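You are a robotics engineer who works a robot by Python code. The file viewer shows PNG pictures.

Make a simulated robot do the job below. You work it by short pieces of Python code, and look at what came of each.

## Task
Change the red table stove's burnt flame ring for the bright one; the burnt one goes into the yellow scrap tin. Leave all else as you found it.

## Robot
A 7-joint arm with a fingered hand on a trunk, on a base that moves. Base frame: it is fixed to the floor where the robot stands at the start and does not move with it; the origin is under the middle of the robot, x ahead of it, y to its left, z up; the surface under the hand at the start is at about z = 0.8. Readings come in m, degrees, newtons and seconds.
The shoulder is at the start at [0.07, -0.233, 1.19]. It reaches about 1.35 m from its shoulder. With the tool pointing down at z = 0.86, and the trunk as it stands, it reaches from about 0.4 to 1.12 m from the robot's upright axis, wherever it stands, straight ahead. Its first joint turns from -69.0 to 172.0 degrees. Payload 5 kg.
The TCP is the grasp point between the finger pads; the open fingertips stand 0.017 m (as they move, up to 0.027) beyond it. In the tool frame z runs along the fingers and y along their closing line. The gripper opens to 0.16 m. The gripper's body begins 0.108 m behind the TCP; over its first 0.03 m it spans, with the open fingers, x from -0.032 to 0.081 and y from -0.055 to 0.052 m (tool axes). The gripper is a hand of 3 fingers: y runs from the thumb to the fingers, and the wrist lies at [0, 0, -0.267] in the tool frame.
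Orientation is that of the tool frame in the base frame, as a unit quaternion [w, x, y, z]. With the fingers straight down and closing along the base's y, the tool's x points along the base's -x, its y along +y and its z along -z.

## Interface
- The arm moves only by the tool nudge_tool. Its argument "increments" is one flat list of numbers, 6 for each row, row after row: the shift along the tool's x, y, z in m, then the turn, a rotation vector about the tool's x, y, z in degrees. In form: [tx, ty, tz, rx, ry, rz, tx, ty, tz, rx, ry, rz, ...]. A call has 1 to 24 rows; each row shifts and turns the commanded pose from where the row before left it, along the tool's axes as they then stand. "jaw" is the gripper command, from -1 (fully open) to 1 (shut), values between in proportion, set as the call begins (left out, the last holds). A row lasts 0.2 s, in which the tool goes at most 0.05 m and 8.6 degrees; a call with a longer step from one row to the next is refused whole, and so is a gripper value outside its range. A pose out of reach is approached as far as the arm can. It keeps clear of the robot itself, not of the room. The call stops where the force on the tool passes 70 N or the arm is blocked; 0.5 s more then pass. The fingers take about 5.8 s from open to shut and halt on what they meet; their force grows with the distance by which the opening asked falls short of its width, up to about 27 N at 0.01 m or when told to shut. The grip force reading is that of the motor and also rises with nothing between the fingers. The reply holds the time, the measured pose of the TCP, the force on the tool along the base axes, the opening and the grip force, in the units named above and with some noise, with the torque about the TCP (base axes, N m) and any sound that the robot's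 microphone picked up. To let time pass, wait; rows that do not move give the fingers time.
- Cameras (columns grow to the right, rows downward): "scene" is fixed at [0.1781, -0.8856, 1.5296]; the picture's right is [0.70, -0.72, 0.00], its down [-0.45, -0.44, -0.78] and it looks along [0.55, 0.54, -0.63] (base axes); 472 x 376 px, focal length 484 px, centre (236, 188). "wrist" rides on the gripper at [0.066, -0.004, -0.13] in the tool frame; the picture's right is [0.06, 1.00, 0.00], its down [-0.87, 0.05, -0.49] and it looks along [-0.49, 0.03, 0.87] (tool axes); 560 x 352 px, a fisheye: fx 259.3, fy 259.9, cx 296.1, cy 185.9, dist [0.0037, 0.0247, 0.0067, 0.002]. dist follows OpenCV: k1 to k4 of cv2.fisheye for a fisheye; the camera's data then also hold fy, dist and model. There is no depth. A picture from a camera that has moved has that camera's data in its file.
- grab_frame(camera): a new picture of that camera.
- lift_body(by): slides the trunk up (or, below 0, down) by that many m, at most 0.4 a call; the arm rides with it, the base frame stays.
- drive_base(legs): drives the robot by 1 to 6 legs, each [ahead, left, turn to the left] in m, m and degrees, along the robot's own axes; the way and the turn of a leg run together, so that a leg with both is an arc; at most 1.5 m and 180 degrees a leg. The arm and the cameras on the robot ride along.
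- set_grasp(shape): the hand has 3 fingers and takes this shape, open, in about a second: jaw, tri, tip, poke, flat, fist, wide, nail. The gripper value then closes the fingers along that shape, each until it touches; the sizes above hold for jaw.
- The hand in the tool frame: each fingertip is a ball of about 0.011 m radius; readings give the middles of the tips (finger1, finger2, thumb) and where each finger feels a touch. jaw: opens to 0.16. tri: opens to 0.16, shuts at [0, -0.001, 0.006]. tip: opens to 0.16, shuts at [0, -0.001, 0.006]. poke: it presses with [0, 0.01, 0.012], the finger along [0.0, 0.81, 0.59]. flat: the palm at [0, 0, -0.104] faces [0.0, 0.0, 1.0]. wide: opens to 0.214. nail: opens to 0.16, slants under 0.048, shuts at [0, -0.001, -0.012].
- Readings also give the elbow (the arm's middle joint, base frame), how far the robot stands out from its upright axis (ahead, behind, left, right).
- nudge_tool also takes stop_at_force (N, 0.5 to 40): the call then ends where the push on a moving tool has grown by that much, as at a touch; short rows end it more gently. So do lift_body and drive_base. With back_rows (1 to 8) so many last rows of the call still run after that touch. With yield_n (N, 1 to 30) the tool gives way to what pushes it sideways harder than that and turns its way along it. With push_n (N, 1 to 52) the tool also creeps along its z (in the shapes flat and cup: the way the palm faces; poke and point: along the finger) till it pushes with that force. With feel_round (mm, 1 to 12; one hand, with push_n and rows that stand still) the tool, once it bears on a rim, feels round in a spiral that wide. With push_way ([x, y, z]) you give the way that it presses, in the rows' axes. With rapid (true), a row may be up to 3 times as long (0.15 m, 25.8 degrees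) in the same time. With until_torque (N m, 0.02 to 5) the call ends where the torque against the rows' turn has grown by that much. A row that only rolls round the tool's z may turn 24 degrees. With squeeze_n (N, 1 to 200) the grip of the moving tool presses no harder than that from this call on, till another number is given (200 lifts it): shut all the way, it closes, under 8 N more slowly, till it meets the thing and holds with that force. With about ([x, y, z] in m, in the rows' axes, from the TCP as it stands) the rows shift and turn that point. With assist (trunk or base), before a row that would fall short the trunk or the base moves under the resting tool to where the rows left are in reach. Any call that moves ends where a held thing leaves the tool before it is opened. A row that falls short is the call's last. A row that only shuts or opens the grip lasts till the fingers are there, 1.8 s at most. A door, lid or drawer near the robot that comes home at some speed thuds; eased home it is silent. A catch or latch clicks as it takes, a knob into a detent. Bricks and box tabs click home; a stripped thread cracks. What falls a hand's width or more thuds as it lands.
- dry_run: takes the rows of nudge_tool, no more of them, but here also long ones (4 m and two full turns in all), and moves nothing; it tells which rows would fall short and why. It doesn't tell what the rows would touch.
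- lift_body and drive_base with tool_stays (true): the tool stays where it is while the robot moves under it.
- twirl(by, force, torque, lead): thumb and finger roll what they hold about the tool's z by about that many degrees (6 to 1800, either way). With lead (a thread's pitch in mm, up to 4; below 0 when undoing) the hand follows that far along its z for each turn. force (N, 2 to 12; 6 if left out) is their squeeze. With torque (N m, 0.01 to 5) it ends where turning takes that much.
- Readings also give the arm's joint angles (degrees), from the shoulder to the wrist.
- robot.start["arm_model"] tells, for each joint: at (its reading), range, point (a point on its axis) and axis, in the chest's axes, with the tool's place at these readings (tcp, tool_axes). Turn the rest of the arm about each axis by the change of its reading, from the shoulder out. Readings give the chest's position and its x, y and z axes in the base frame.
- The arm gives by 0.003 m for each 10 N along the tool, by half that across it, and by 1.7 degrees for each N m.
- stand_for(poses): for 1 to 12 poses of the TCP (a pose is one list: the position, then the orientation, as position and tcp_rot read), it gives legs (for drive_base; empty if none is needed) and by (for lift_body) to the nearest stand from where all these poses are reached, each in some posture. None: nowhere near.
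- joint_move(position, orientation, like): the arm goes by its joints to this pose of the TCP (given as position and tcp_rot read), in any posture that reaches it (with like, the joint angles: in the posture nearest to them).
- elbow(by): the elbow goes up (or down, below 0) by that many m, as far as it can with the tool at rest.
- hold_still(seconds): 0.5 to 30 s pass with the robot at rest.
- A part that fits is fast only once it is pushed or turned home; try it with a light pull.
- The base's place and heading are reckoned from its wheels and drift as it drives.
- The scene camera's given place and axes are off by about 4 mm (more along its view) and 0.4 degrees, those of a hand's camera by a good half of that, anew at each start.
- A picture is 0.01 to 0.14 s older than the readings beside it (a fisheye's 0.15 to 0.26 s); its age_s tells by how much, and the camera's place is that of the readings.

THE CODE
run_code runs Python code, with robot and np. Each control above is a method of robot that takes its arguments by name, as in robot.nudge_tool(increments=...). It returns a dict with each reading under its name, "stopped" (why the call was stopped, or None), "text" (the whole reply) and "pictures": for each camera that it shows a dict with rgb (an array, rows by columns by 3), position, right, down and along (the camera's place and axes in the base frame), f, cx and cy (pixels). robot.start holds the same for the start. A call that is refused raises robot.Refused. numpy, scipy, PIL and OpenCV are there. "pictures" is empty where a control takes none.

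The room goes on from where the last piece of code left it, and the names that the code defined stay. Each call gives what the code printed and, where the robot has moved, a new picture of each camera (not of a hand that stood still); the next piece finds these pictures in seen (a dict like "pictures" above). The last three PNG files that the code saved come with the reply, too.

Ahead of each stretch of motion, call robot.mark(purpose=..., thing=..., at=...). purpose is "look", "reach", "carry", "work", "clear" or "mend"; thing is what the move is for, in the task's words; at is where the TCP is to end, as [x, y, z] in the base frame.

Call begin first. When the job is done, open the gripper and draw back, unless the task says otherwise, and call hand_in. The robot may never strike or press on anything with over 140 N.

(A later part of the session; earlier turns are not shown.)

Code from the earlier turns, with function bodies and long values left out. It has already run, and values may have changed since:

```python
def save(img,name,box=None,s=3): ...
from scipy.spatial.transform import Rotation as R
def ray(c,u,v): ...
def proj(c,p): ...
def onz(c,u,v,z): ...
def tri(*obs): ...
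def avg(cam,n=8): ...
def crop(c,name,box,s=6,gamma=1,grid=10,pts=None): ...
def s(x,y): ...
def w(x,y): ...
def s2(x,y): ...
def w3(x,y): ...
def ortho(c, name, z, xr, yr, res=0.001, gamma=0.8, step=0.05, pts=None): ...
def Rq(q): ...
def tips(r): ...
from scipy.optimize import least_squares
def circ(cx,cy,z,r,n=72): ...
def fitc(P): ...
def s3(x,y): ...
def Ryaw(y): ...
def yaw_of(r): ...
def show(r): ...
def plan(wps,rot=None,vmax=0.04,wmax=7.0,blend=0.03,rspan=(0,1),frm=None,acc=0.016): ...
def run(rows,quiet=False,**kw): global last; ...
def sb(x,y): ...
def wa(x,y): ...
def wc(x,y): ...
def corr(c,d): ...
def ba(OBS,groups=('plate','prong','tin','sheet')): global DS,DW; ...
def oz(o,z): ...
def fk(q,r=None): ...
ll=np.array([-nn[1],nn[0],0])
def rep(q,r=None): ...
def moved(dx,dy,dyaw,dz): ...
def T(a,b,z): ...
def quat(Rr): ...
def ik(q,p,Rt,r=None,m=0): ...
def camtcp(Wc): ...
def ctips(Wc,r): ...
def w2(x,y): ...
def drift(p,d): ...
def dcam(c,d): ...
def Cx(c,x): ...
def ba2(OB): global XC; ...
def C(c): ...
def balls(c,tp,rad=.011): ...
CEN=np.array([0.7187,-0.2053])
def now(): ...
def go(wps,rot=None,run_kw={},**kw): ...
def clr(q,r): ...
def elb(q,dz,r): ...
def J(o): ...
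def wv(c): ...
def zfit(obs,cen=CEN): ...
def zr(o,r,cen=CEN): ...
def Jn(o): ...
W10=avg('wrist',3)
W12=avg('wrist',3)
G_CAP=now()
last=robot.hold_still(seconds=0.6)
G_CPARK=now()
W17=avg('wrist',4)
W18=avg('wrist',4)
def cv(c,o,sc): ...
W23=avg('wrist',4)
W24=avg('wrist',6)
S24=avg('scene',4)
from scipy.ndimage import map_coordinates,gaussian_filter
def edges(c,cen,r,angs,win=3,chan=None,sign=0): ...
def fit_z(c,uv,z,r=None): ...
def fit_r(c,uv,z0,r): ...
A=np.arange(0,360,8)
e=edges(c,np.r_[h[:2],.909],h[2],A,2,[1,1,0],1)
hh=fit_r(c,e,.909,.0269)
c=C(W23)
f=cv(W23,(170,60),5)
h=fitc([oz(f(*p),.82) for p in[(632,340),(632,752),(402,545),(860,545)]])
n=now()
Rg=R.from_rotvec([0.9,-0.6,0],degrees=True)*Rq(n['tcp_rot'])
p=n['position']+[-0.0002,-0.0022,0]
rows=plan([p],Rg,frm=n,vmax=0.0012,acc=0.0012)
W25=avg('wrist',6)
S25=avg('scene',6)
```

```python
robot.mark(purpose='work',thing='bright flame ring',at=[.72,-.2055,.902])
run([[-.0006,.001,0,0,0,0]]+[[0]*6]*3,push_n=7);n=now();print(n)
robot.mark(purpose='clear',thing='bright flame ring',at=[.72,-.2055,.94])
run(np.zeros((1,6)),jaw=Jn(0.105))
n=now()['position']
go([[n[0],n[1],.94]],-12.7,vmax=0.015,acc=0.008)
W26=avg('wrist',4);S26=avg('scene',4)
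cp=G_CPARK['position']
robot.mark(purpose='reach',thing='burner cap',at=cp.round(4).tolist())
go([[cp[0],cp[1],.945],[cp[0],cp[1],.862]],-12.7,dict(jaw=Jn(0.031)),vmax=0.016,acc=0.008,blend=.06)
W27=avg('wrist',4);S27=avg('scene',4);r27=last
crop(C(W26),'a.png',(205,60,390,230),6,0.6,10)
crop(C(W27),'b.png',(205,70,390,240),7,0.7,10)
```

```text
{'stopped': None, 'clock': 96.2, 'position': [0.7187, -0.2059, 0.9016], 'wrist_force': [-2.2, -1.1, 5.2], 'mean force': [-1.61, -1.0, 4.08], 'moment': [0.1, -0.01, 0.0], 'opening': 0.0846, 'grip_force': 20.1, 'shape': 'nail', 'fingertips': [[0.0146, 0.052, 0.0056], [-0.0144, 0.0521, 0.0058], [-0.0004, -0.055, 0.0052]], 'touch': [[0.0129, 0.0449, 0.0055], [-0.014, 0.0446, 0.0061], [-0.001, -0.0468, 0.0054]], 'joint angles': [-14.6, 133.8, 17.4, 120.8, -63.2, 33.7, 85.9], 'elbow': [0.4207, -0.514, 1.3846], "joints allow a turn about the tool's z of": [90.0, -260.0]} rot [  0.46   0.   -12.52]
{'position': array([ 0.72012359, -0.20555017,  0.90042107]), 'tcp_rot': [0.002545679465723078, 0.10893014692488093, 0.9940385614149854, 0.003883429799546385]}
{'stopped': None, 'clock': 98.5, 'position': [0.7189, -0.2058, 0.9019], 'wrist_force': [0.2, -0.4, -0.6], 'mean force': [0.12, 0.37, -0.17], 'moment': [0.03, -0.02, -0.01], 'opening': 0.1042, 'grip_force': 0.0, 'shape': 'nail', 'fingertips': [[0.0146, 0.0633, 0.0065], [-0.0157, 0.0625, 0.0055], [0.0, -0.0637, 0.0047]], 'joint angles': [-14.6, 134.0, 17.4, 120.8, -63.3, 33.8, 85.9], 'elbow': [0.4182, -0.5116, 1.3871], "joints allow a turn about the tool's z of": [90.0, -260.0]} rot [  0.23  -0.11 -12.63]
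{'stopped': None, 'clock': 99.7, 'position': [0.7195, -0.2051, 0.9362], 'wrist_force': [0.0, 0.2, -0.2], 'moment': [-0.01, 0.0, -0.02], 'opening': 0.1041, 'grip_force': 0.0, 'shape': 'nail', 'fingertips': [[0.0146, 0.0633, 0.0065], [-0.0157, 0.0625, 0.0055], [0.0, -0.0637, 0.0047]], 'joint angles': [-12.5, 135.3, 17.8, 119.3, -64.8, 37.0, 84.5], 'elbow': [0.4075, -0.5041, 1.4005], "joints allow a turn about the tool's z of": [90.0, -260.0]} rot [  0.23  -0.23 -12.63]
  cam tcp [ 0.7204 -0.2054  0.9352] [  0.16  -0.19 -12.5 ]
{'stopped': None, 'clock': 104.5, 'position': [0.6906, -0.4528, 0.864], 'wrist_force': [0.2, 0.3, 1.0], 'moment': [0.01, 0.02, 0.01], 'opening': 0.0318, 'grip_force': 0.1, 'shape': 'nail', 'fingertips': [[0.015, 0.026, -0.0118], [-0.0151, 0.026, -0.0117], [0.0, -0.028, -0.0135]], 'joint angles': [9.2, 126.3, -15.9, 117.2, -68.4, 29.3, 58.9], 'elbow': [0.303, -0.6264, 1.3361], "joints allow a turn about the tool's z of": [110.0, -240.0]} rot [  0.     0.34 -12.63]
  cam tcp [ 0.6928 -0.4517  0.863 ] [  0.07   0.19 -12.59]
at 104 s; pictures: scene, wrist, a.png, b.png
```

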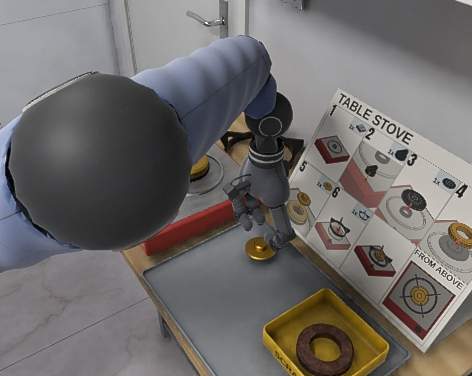

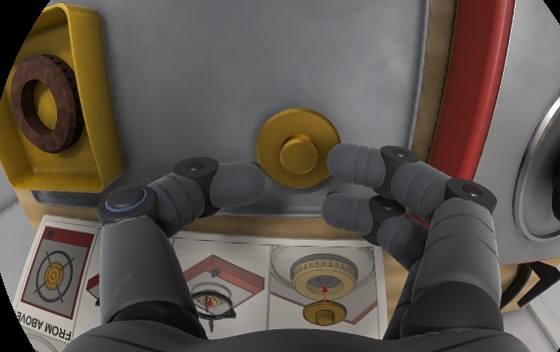

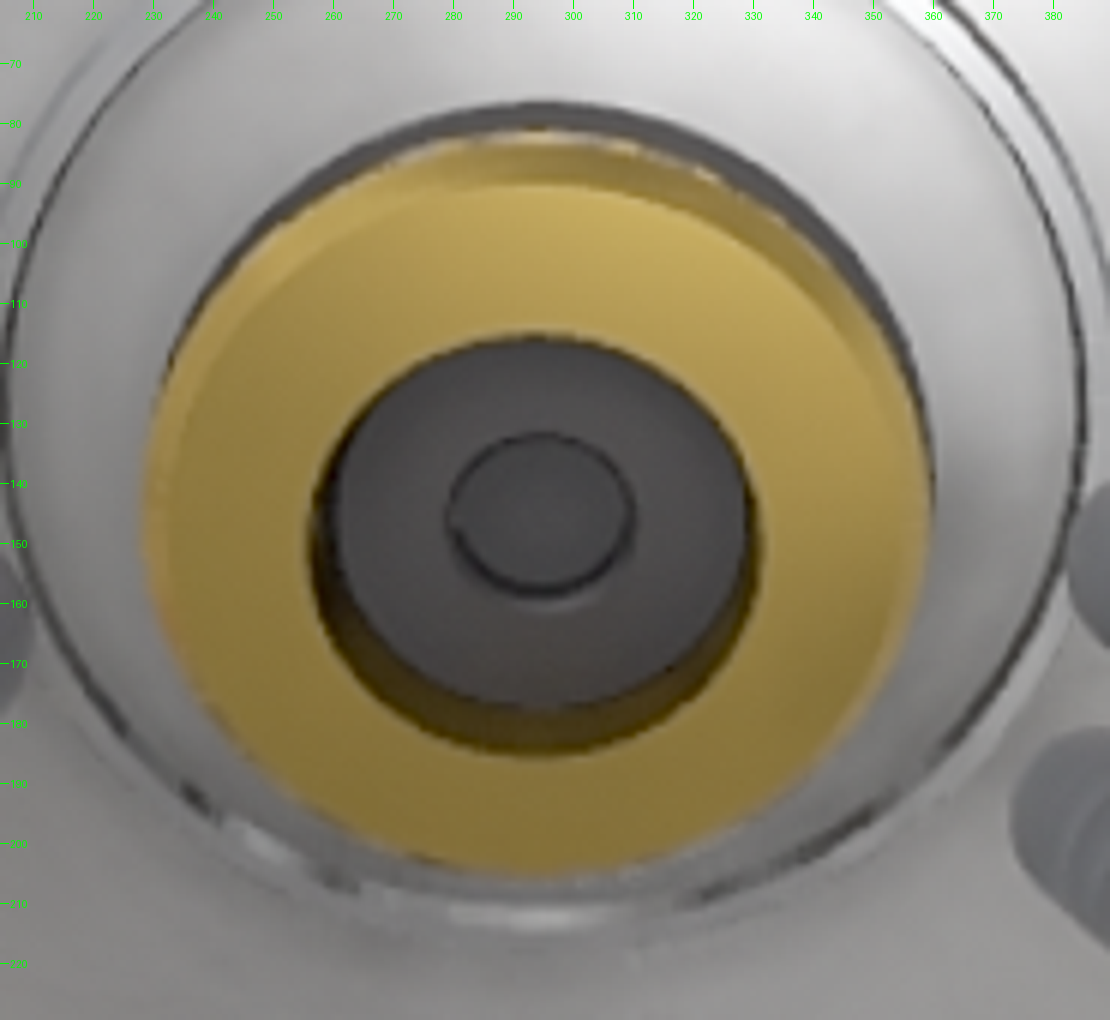

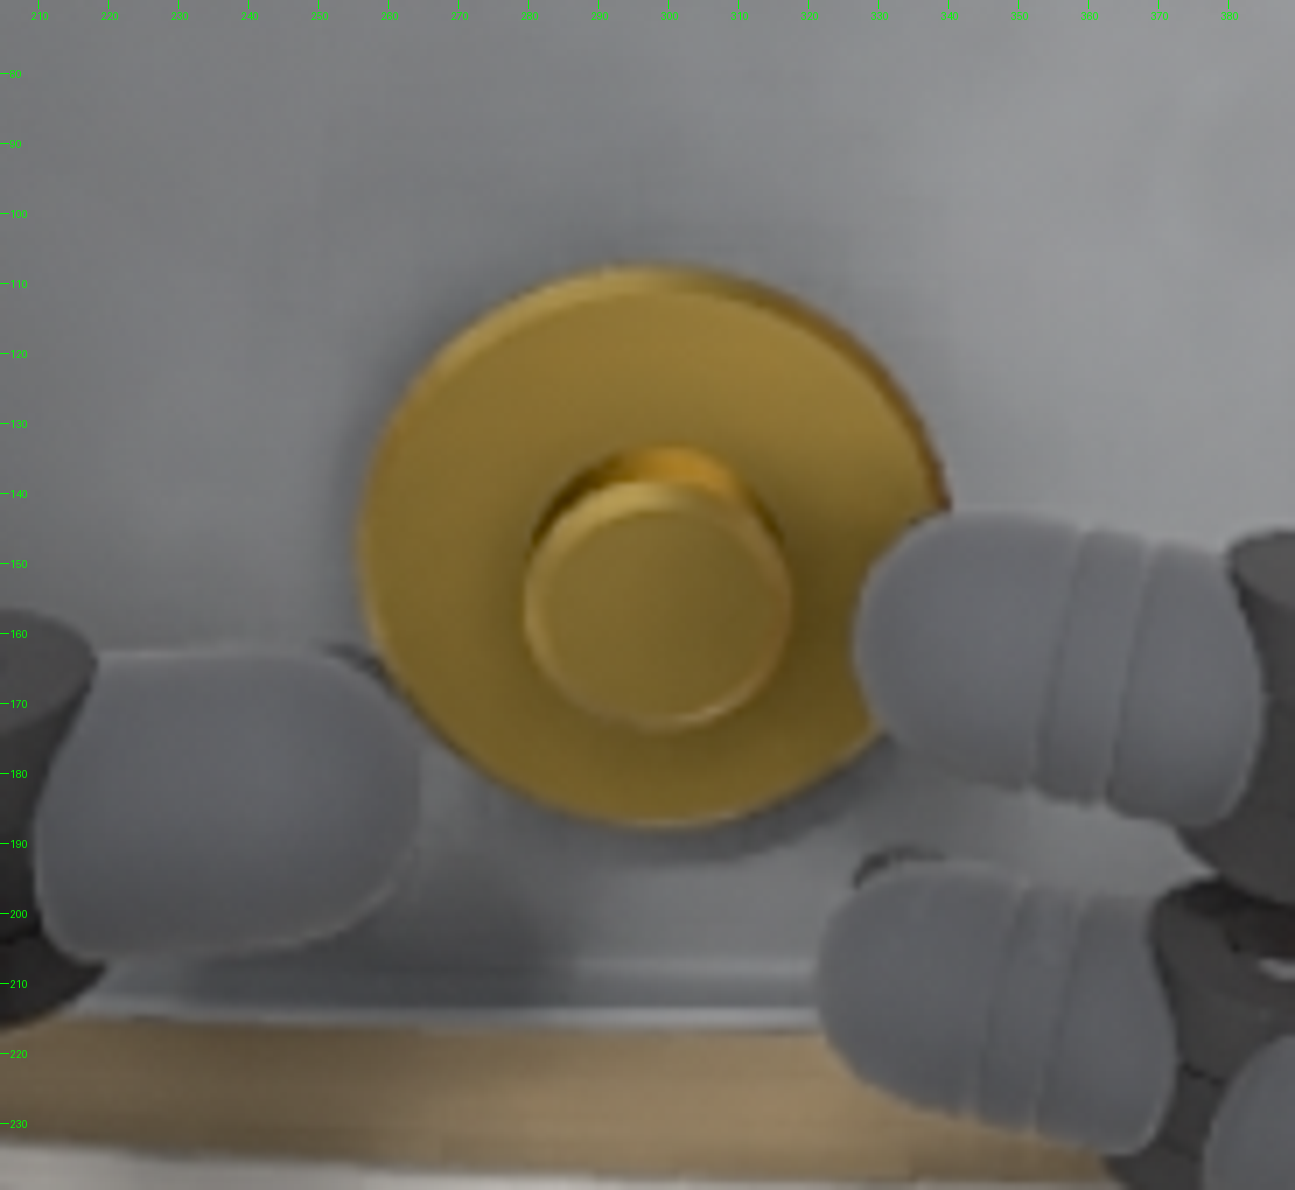

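```python
c=C(W26);e=edges(c,np.array([.7205,-.2062,.898]),.0269,A,3,[1,1,0],1);print('new hole',fit_r(c,e,.899,.0269))
c=C(W17);e=edges(c,np.array([.7200,-.2053,.899]),.0269,A,2,[1,0,0],1);print('old hole',fit_r(c,e,.899,.0269))
f=cv(W10,(180,70),6);k10=fitc([oz(f(*p),.901) for p in[(712,245),(453,490),(712,722),(960,425),(530,315),(890,315),(540,660),(880,665)]])
f=cv(W27,(205,70),7);k27=fitc([oz(f(*p),.8215) for p in[(655,264),(356,545),(655,828),(950,495),(445,343),(865,343),(450,752),(860,755)]])
print(k10,k27)
tg=k27[:2]-0.0025*ll[:2]
robot.mark(purpose='reach',thing='burner cap',at=[*tg,.824])
go([[*tg,.829]],-12.7,vmax=0.01,acc=0.005)
W28=avg('wrist',3);r28=last
crop(C(W28),'c.png',(200,90,400,270),6,0.7,10,[circ(*k27[:2],.8215,.0315),circ(*(now()['position'][:2]+0.0025*ll[:2]),.836,.011,24)])
```

```text
new hole [ 0.72057 -0.20704  0.89763  0.00007]
old hole [ 0.72137 -0.20518  0.89686  0.0001 ]
[ 0.7199 -0.2063  0.0311  0.0002] [ 0.6929 -0.4499  0.0312  0.0002]
{'stopped': None, 'clock': 105.9, 'position': [0.6903, -0.4512, 0.8295], 'wrist_force': [-0.3, 0.8, -0.9], 'moment': [0.02, 0.01, 0.03], 'opening': 0.0318, 'grip_force': 0.1, 'shape': 'nail', 'fingertips': [[0.015, 0.026, -0.0118], [-0.0151, 0.026, -0.0117], [0.0, -0.028, -0.0135]], 'joint angles': [8.7, 124.1, -17.2, 118.6, -67.3, 25.7, 60.6], 'elbow': [0.3156, -0.6327, 1.3198], "joints allow a turn about the tool's z of": [110.0, -240.0]} rot [ -0.23   0.   -12.97]
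  cam tcp [ 0.6917 -0.4521  0.8292] [ -0.09  -0.16 -13.04]
at 106 s; pictures: scene, wrist, c.png
```

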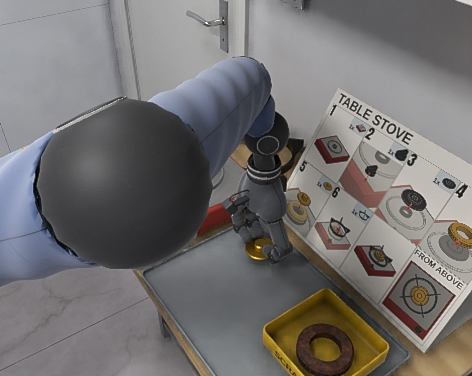

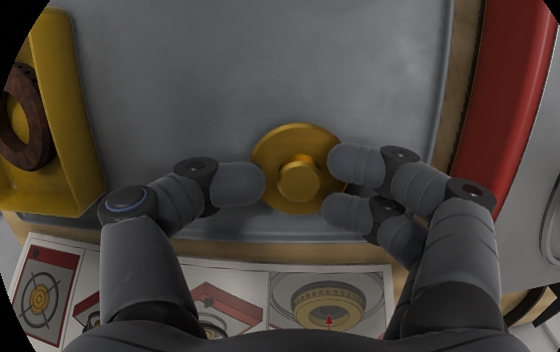

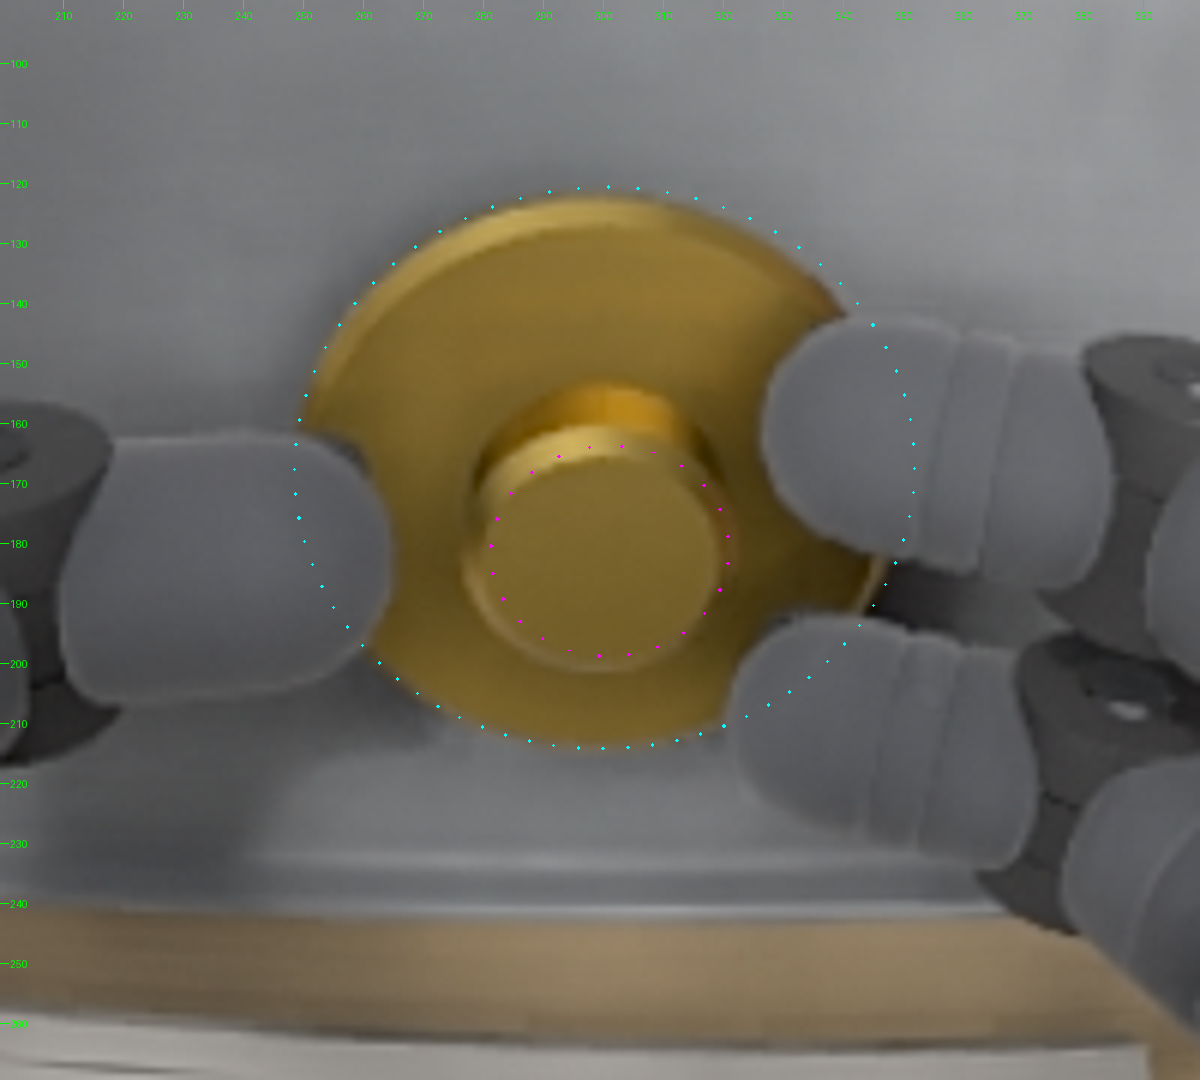

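```python
run([[-.0007,0,0,0,0,0]]+[[0]*6]*7,push_n=4);print(now())
W29=avg('wrist',2)
if sum(t is not None for t in last.get('touch',[]))>=2:
    run([[0]*6]*8,jaw=1,squeeze_n=15,push_n=5);print(now())
W30=avg('wrist',3);r30=last
crop(C(W29),'a.png',(200,90,400,270),5,0.7,10)
crop(C(W30),'c.png',(200,90,400,270),6,0.7,10)
```

```text
{'stopped': None, 'clock': 107.6, 'position': [0.6903, -0.4511, 0.8238], 'wrist_force': [0.1, 0.5, 4.9], 'mean force': [0.39, 0.19, 1.55], 'moment': [0.04, 0.01, 0.01], 'opening': 0.0314, 'grip_force': 0.0, 'shape': 'nail', 'fingertips': [[0.015, 0.026, -0.0118], [-0.0151, 0.026, -0.0117], [0.0, -0.028, -0.0135]], 'touch': [[0.0153, 0.0193, -0.0025], [-0.0146, 0.02, -0.0015], [0.0011, -0.0257, -0.0022]], 'joint angles': [8.6, 123.6, -17.5, 118.5, -67.1, 25.1, 60.5], 'elbow': [0.3176, -0.6386, 1.3178], "joints allow a turn about the tool's z of": [110.0, -240.0]} rot [ -0.11  -0.11 -12.97]
{'position': array([ 0.69161623, -0.45247069,  0.82233706]), 'tcp_rot': [0.0010073157088081896, 0.11305284374575734, 0.9935883683083545, -0.0004406794774444153]}
{'stopped': None, 'clock': 110.4, 'position': [0.6902, -0.4508, 0.8225], 'wrist_force': [-0.4, 1.4, 5.6], 'mean force': [0.74, 1.67, 4.5], 'moment': [0.07, -0.02, -0.01], 'opening': 0.0163, 'grip_force': 15.4, 'shape': 'nail', 'fingertips': [[0.0148, 0.0162, -0.0132], [-0.0148, 0.0188, -0.0122], [-0.0006, -0.0217, -0.0145]], 'touch': [[0.0103, 0.0113, -0.0035], [-0.0101, 0.013, -0.0042], [-0.001, -0.0135, -0.0112]], 'joint angles': [8.7, 123.5, -17.5, 118.6, -67.1, 25.1, 60.6], 'elbow': [0.3168, -0.6357, 1.312], "joints allow a turn about the tool's z of": [110.0, -240.0]} rot [  0.    0.  -13.1]
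{'position': array([ 0.69209439, -0.45192146,  0.8228402 ]), 'tcp_rot': [0.001768273580990954, 0.11361634484104706, 0.9935229131324332, -0.0006484399329497092]}
at 110 s; pictures: scene, wrist, a.png, c.png
```

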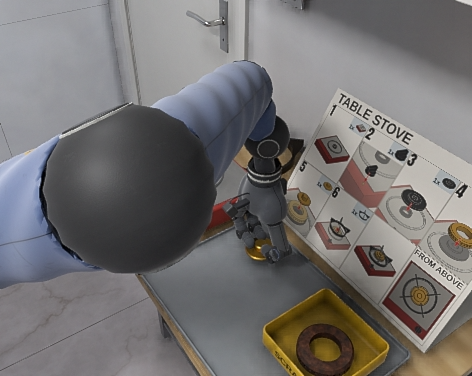

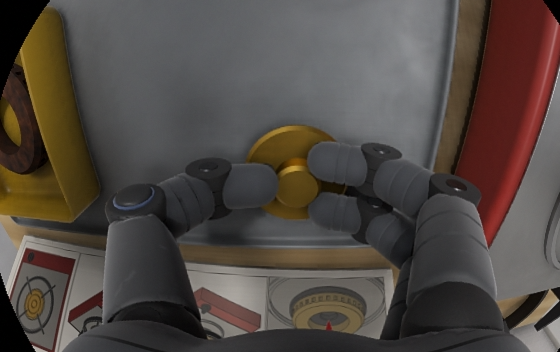

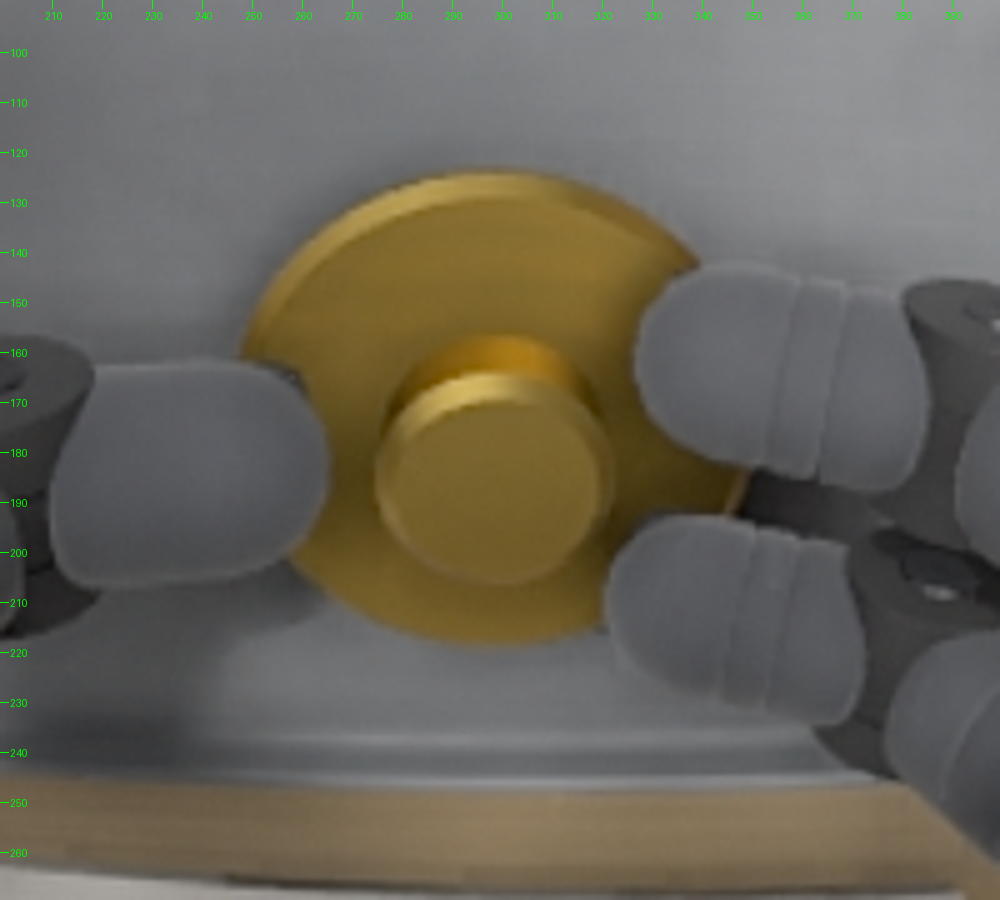

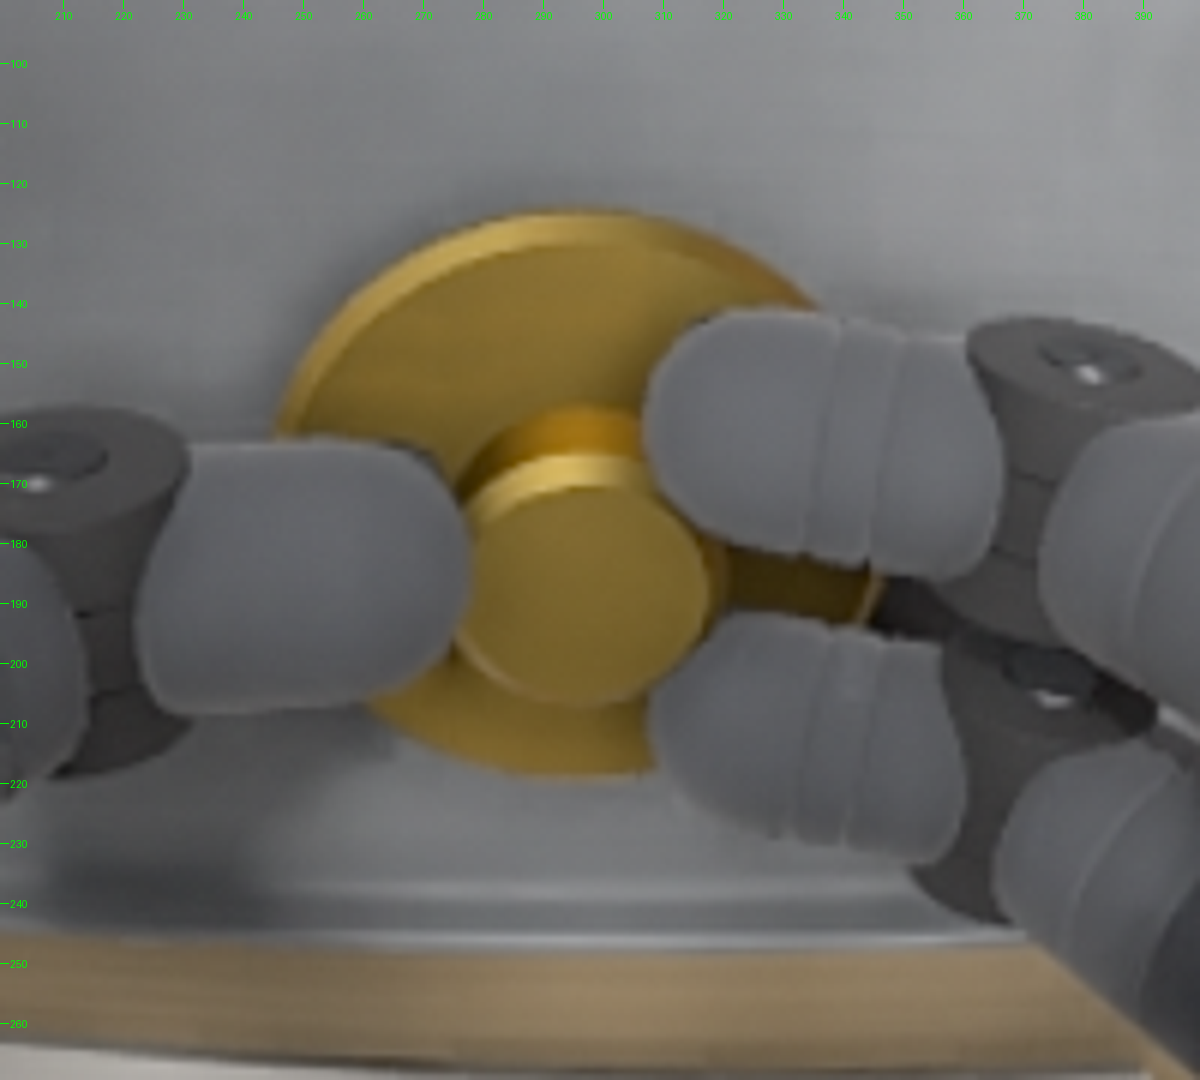

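```python
n=now()['position']
robot.mark(purpose='carry',thing='burner cap',at=[.7185,-.2075,.9035])
go([[n[0],n[1],.945],[.7185,-.2072,.945],[.7185,-.2072,.919]],-12.7,vmax=0.025,acc=0.005,blend=[.05,.012])
W31=avg('wrist',6);S31=avg('scene',6);r31=last
crop(C(W31),'a.png',(200,70,400,250),6,0.6,10)
crop(C(W12),'b.png',(200,70,400,250),6,0.6,10)
crop(C(S31),'c.png',(140,110,240,200),10,0.6,10)
```

```text
{'stopped': None, 'clock': 114.8, 'position': [0.7156, -0.2083, 0.916], 'wrist_force': [0.7, -0.4, -1.8], 'moment': [0.0, 0.0, 0.03], 'opening': 0.015, 'grip_force': 14.7, 'shape': 'nail', 'fingertips': [[0.0155, 0.0149, -0.0121], [-0.0149, 0.0178, -0.0122], [-0.0006, -0.0217, -0.0145]], 'touch': [[0.0088, 0.008, -0.0037], [-0.0098, 0.0111, -0.0037], [-0.0009, -0.0137, -0.0107]], 'joint angles': [-13.8, 134.2, 18.2, 119.9, -65.3, 35.7, 84.7], 'elbow': [0.418, -0.5099, 1.3906], "joints allow a turn about the tool's z of": [90.0, -260.0]} rot [ -0.11   0.46 -12.74]
  cam tcp [ 0.7193 -0.2075  0.9185] [ -0.16   0.25 -12.51]
at 115 s; pictures: scene, wrist, a.png, b.png, c.png
```

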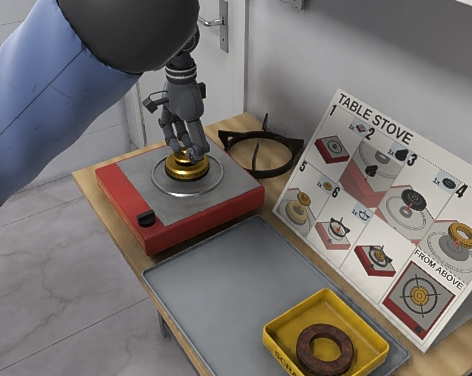

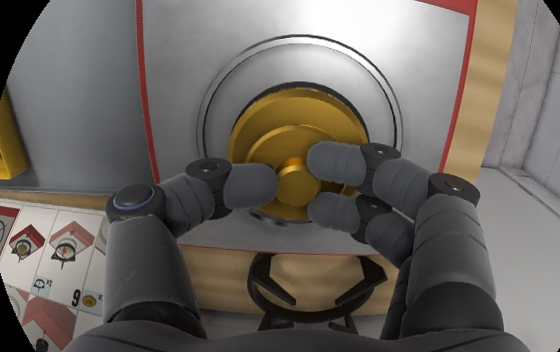

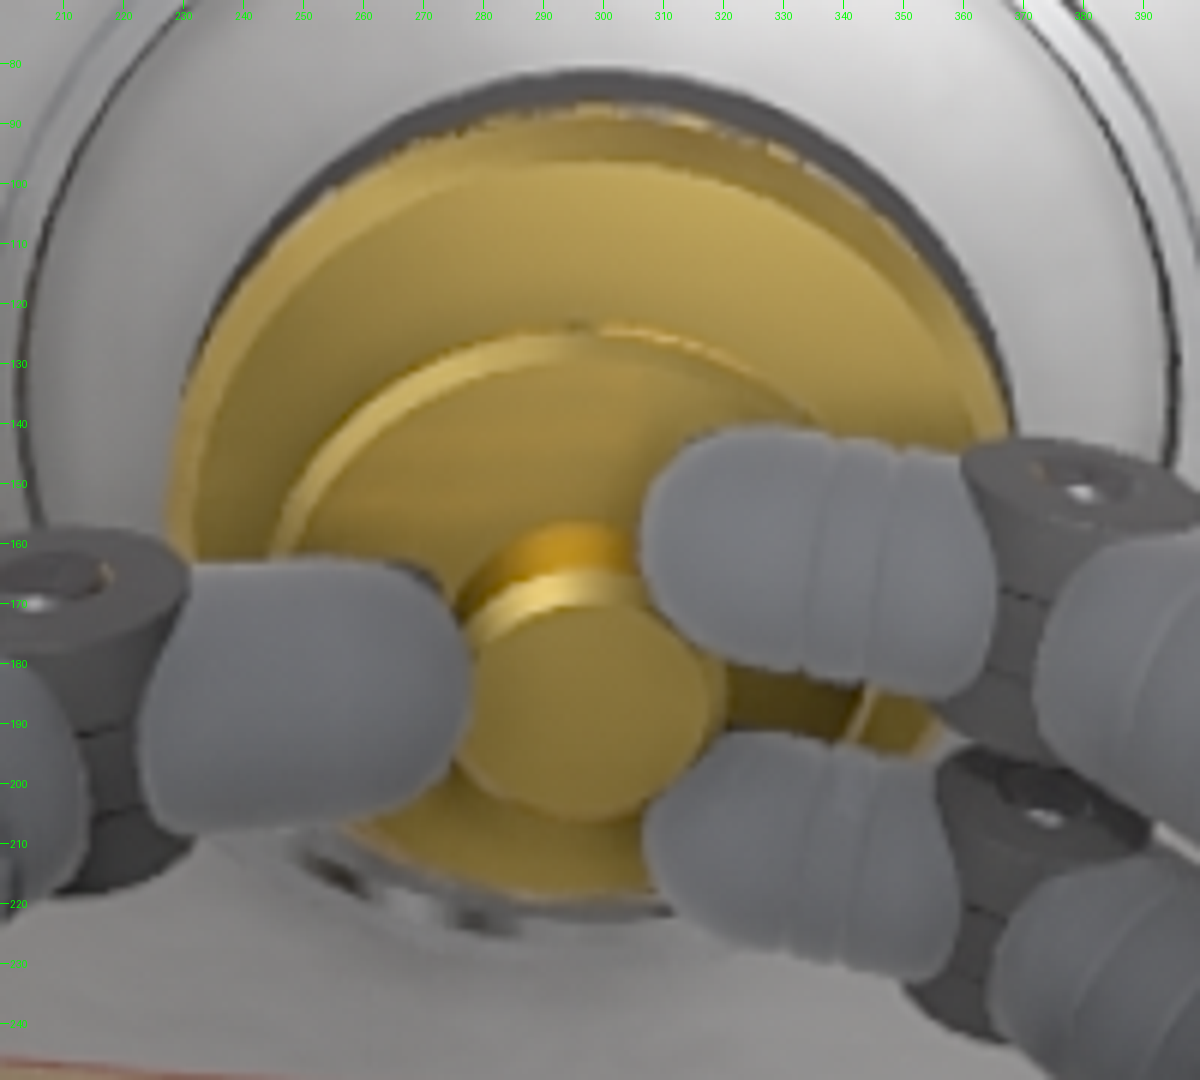

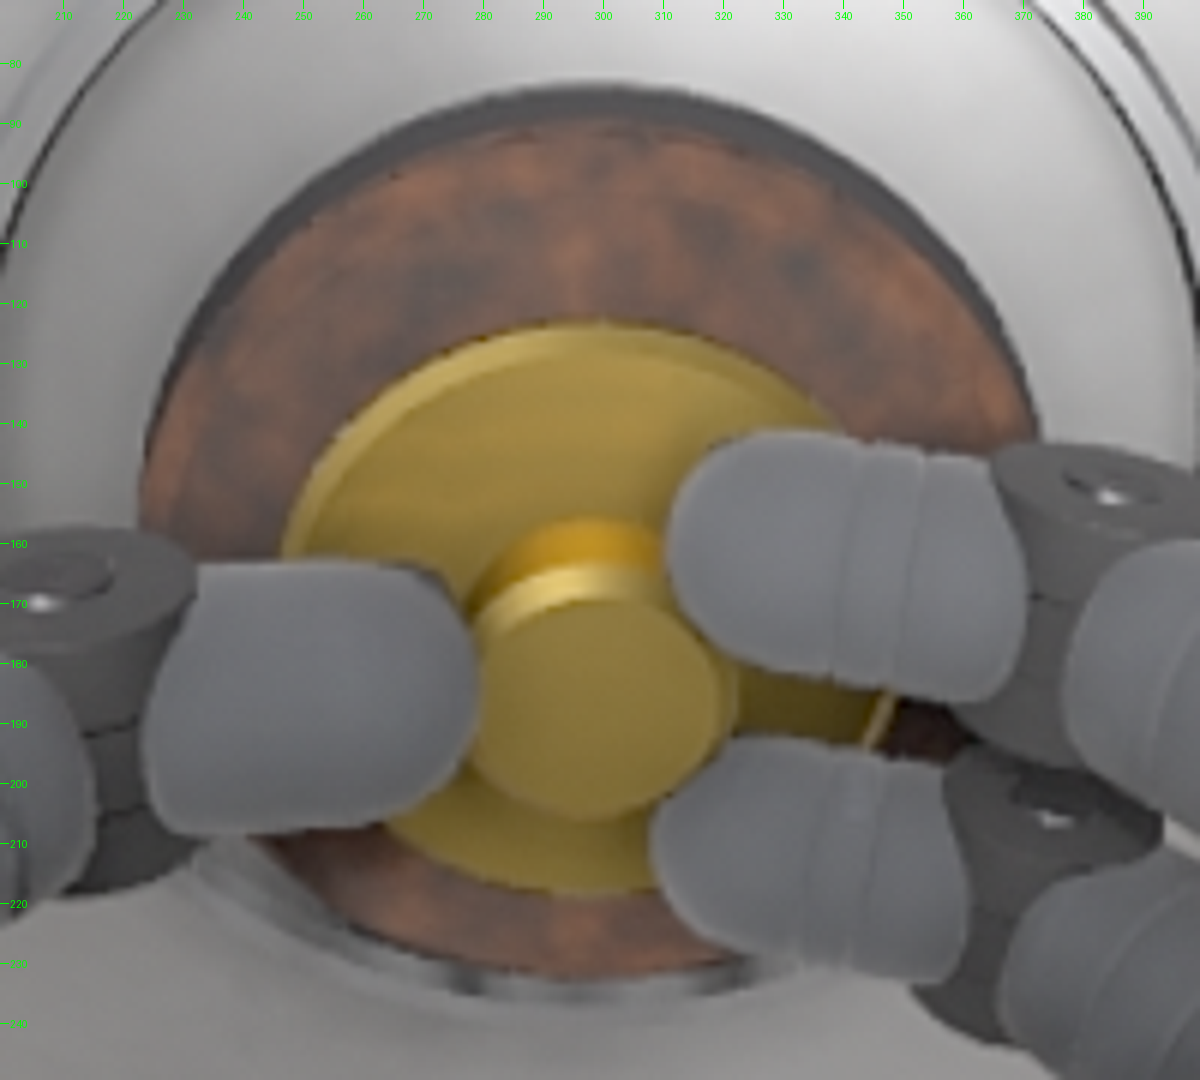

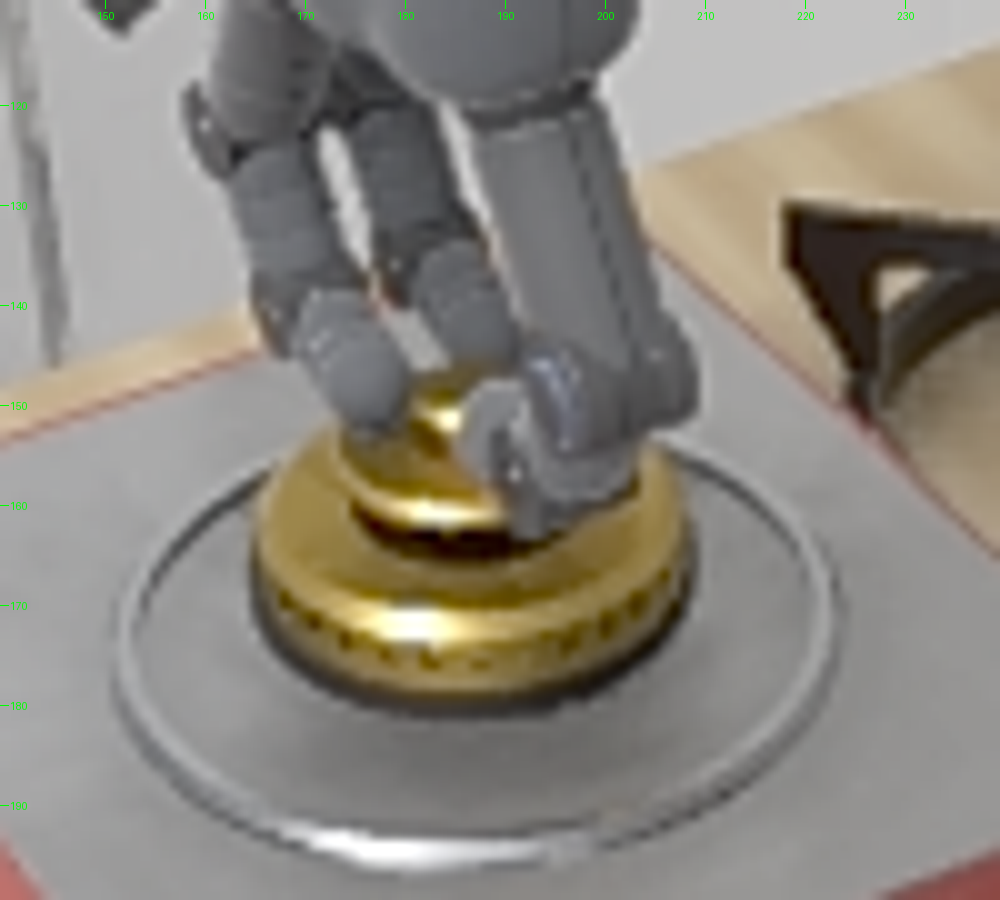

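```python
def register(Wref,Wnew,feats):
    cr,cn=C(Wref),C(Wnew);E=[];M=[]
    for z,r,angs,sign,win in feats:
        e=edges(cr,np.r_[CEN+[.001,0],z],r,angs,win,None,sign);m=fit_z(cr,e,z);M.append((m,z))
        E.append(edges(cn,np.r_[m[:2],z],m[2],angs,win,None,sign));print('ref',m)
    def f(x): return np.concatenate([np.linalg.norm(np.array([onz(cn,u,v,z+x[2]) for u,v in e])[:,:2]-m[:2]-x[:2],axis=1)-m[2] for e,(m,z) in zip(E,M)])
    o=least_squares(f,np.zeros(3),loss='soft_l1',f_scale=.0002);print('world shift in new view',o.x.round(4),np.median(abs(o.fun)).round(5));return o.x
FE=[(.878,.0505,np.arange(105,232,3),1,4),(.861,.0765,np.arange(75,262,3),-1,4)]
sh=register(W12,W31,FE)
k12=oz(cv(W12,(200,70),6)(593,708),G_CAP['position'][2]+.0122)
n=now();k31=oz(cv(W31,(200,70),6)(580,712),n['position'][2]+.0122)
dv=k12+sh-k31;print(k12,k31,dv.round(4))
```

```text
ref [ 0.71997 -0.20554  0.05097  0.00011]
ref [ 0.72026 -0.20499  0.07671  0.0001 ]
world shift in new view [ 0.0012 -0.     -0.0001] 0.00011
[ 0.71882212 -0.2064868   0.91552008] [ 0.72024251 -0.20794118  0.93072438] [-0.0002  0.0014 -0.0153]
at 115 s; pictures: none, as the robot has not moved
```

```python
Rt=Rq(n['tcp_rot'])
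rows=[np.r_[Rt.inv().apply([dv[0],dv[1],-.002]),0,0,0]]+[[0,0,.002,0,0,0]]*9
run(rows,stop_at_force=3);n=now();print(n)
W32=avg('wrist',4);S32=avg('scene',6);r32=last
sh=register(W12,W32,FE);print(n['position']-G_CAP['position']-sh)
crop(C(W32),'a.png',(200,70,400,250),6,0.6,10)
crop(C(S32),'c.png',(140,110,240,200),10,0.6,10)
```

```text
{'stopped': "stopped in row 6: the force on the tool changed by as much as was asked; the commanded pose now lies on the row's line, as far along as the tool got", 'clock': 116.6, 'position': [0.7174, -0.2065, 0.9072], 'wrist_force': [-0.2, 1.0, -0.5], 'moment': [0.02, 0.02, 0.0], 'opening': 0.0148, 'grip_force': 14.8, 'shape': 'nail', 'fingertips': [[0.0155, 0.0149, -0.0121], [-0.0149, 0.0178, -0.0122], [-0.0006, -0.0217, -0.0145]], 'touch': [[0.0082, 0.0083, -0.0037], [-0.0088, 0.0121, -0.0045], [-0.0005, -0.0129, -0.0113]], 'joint angles': [-14.6, 133.9, 18.2, 120.3, -64.7, 34.8, 85.3], 'elbow': [0.4212, -0.5131, 1.3866], "joints allow a turn about the tool's z of": [90.0, -260.0], 'stopped in row 6': "the force on the tool changed by as much as was asked; the commanded pose now lies on the row's line, as far along as the tool got"} rot [ -0.11   0.46 -12.74]
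{'position': array([ 0.71807373, -0.20652126,  0.90737731]), 'tcp_rot': [-0.0032466582274739567, 0.10950097240176972, 0.9939808938632803, -0.0009893877780337245]}
ref [ 0.71997 -0.20554  0.05097  0.00011]
ref [ 0.72026 -0.20499  0.07671  0.0001 ]
world shift in new view [-0.0004 -0.0004 -0.001 ] 0.00011
[0.00031568 0.00099275 0.00509703]
at 117 s; pictures: scene, wrist, a.png, c.png
```

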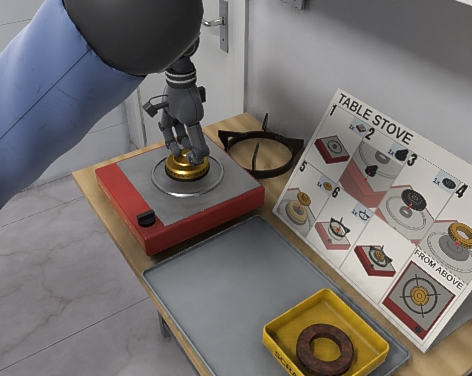

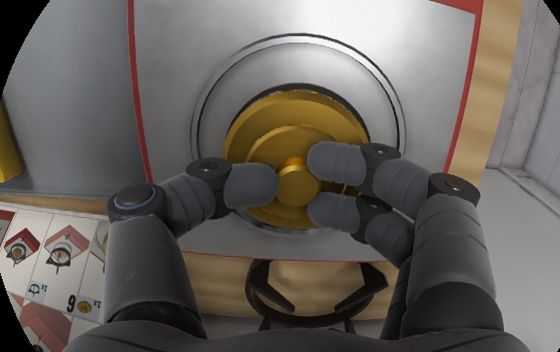

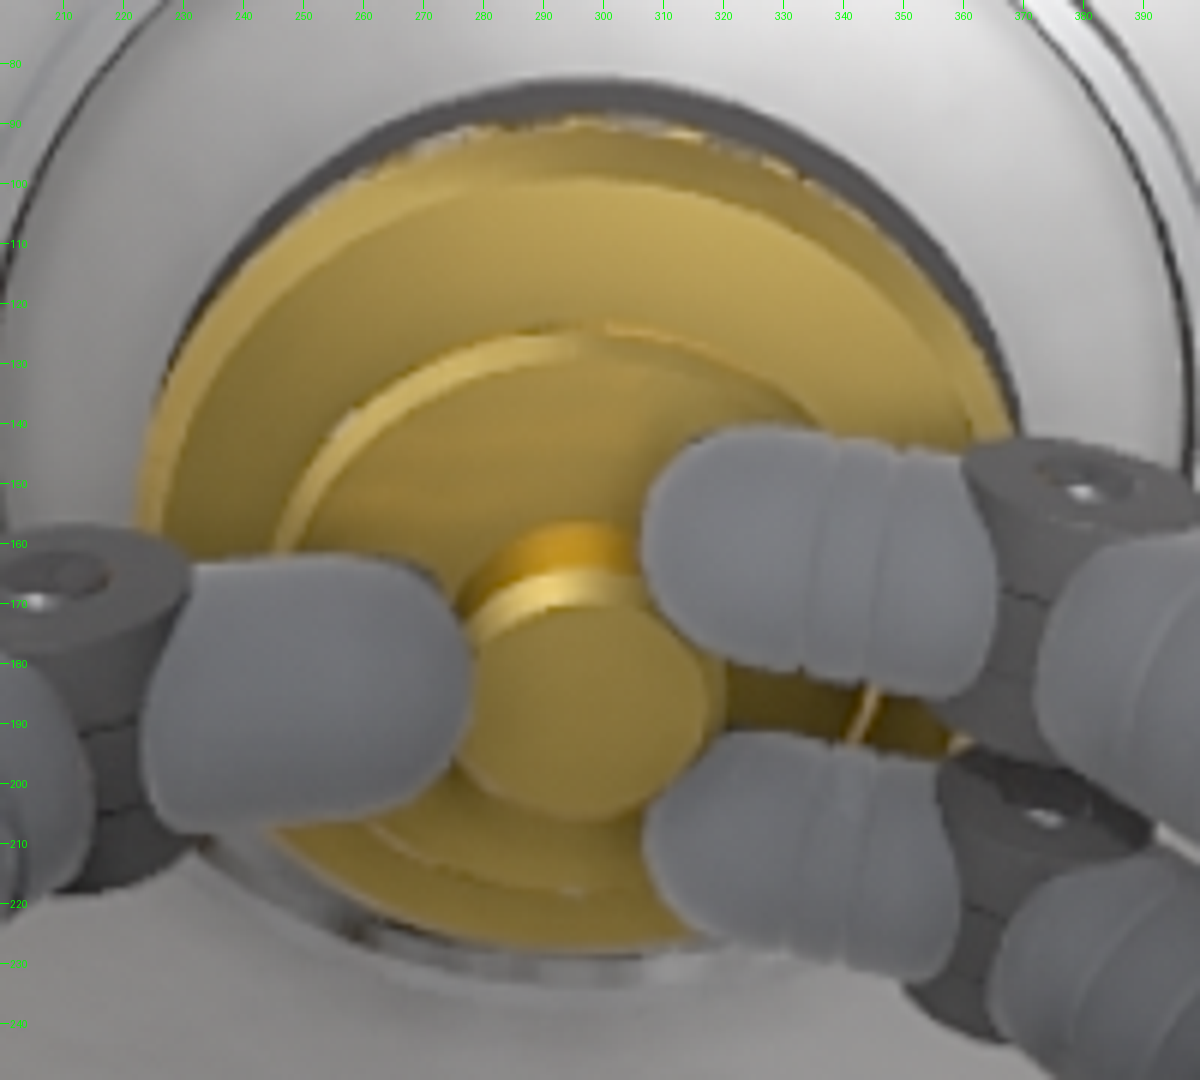

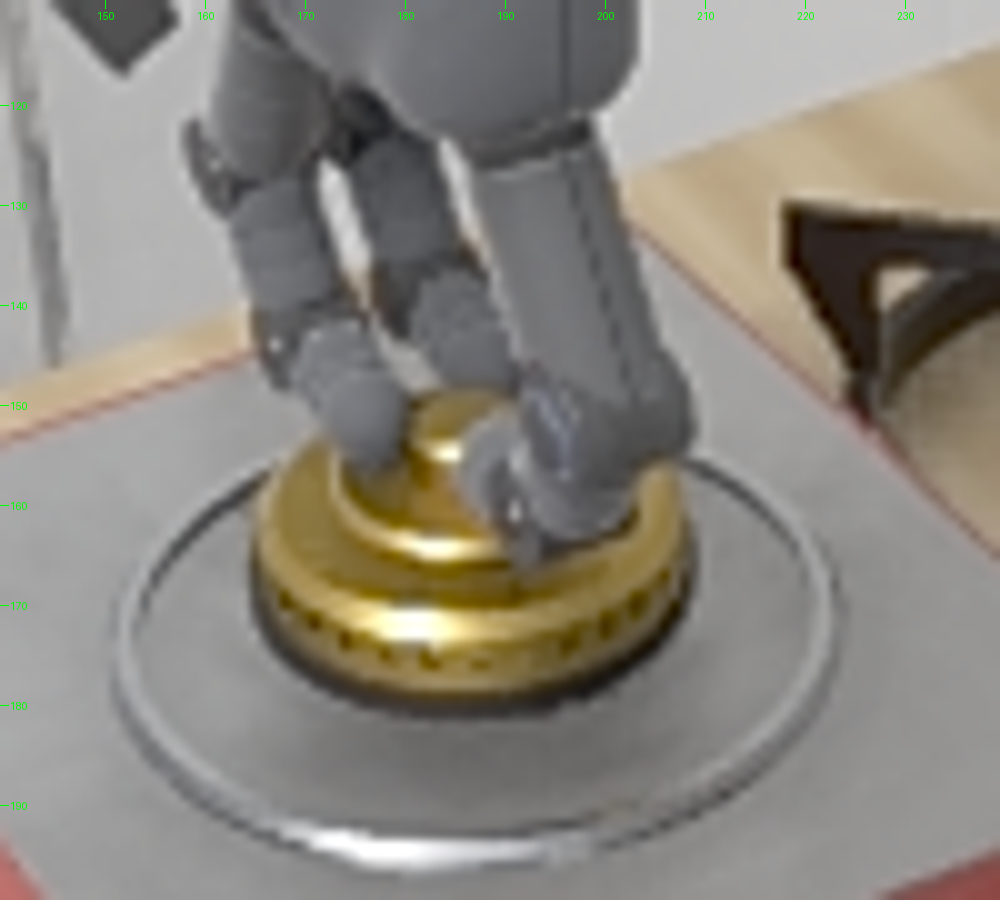

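```python
robot.mark(purpose='work',thing='burner cap',at=[.718,-.206,.9033])
run([[0]*6]*7,push_n=5,yield_n=1);n=now();print(n)
W33=avg('wrist',4);S33=avg('scene',6);r33=last
sh=register(W12,W33,FE);print(n['position']-G_CAP['position']-sh)
crop(C(W33),'a.png',(200,70,400,250),6,0.6,10)
crop(C(S33),'c.png',(140,110,240,200),10,0.6,10)
```

```text
{'stopped': None, 'clock': 118.3, 'position': [0.7173, -0.2056, 0.9047], 'wrist_force': [-0.7, -0.1, 2.9], 'mean force': [-0.65, 0.75, 1.01], 'moment': [0.12, -0.08, 0.0], 'opening': 0.0148, 'grip_force': 15.3, 'shape': 'nail', 'fingertips': [[0.0144, 0.0156, -0.0118], [-0.0158, 0.0187, -0.012], [0.0005, -0.0207, -0.0138]], 'touch': [[0.0092, 0.0081, -0.0035], [-0.0088, 0.0118, -0.0041], [-0.0014, -0.0126, -0.0116]], 'joint angles': [-14.8, 133.7, 18.2, 120.5, -64.5, 34.4, 85.5], 'elbow': [0.4216, -0.5122, 1.3851], "joints allow a turn about the tool's z of": [90.0, -260.0]} rot [  0.     0.34 -12.74]
{'position': array([ 0.71867239, -0.20548742,  0.90430791]), 'tcp_rot': [-0.0029854882967826654, 0.10879774320801965, 0.9940593369489779, -0.00041539984338197754]}
ref [ 0.71997 -0.20554  0.05097  0.00011]
ref [ 0.72026 -0.20499  0.07671  0.0001 ]
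world shift in new view [ 0.0006 -0.0005 -0.0013] 0.00012
[-0.00004552  0.00214668  0.00231175]
at 118 s; pictures: scene, wrist, a.png, c.png
```

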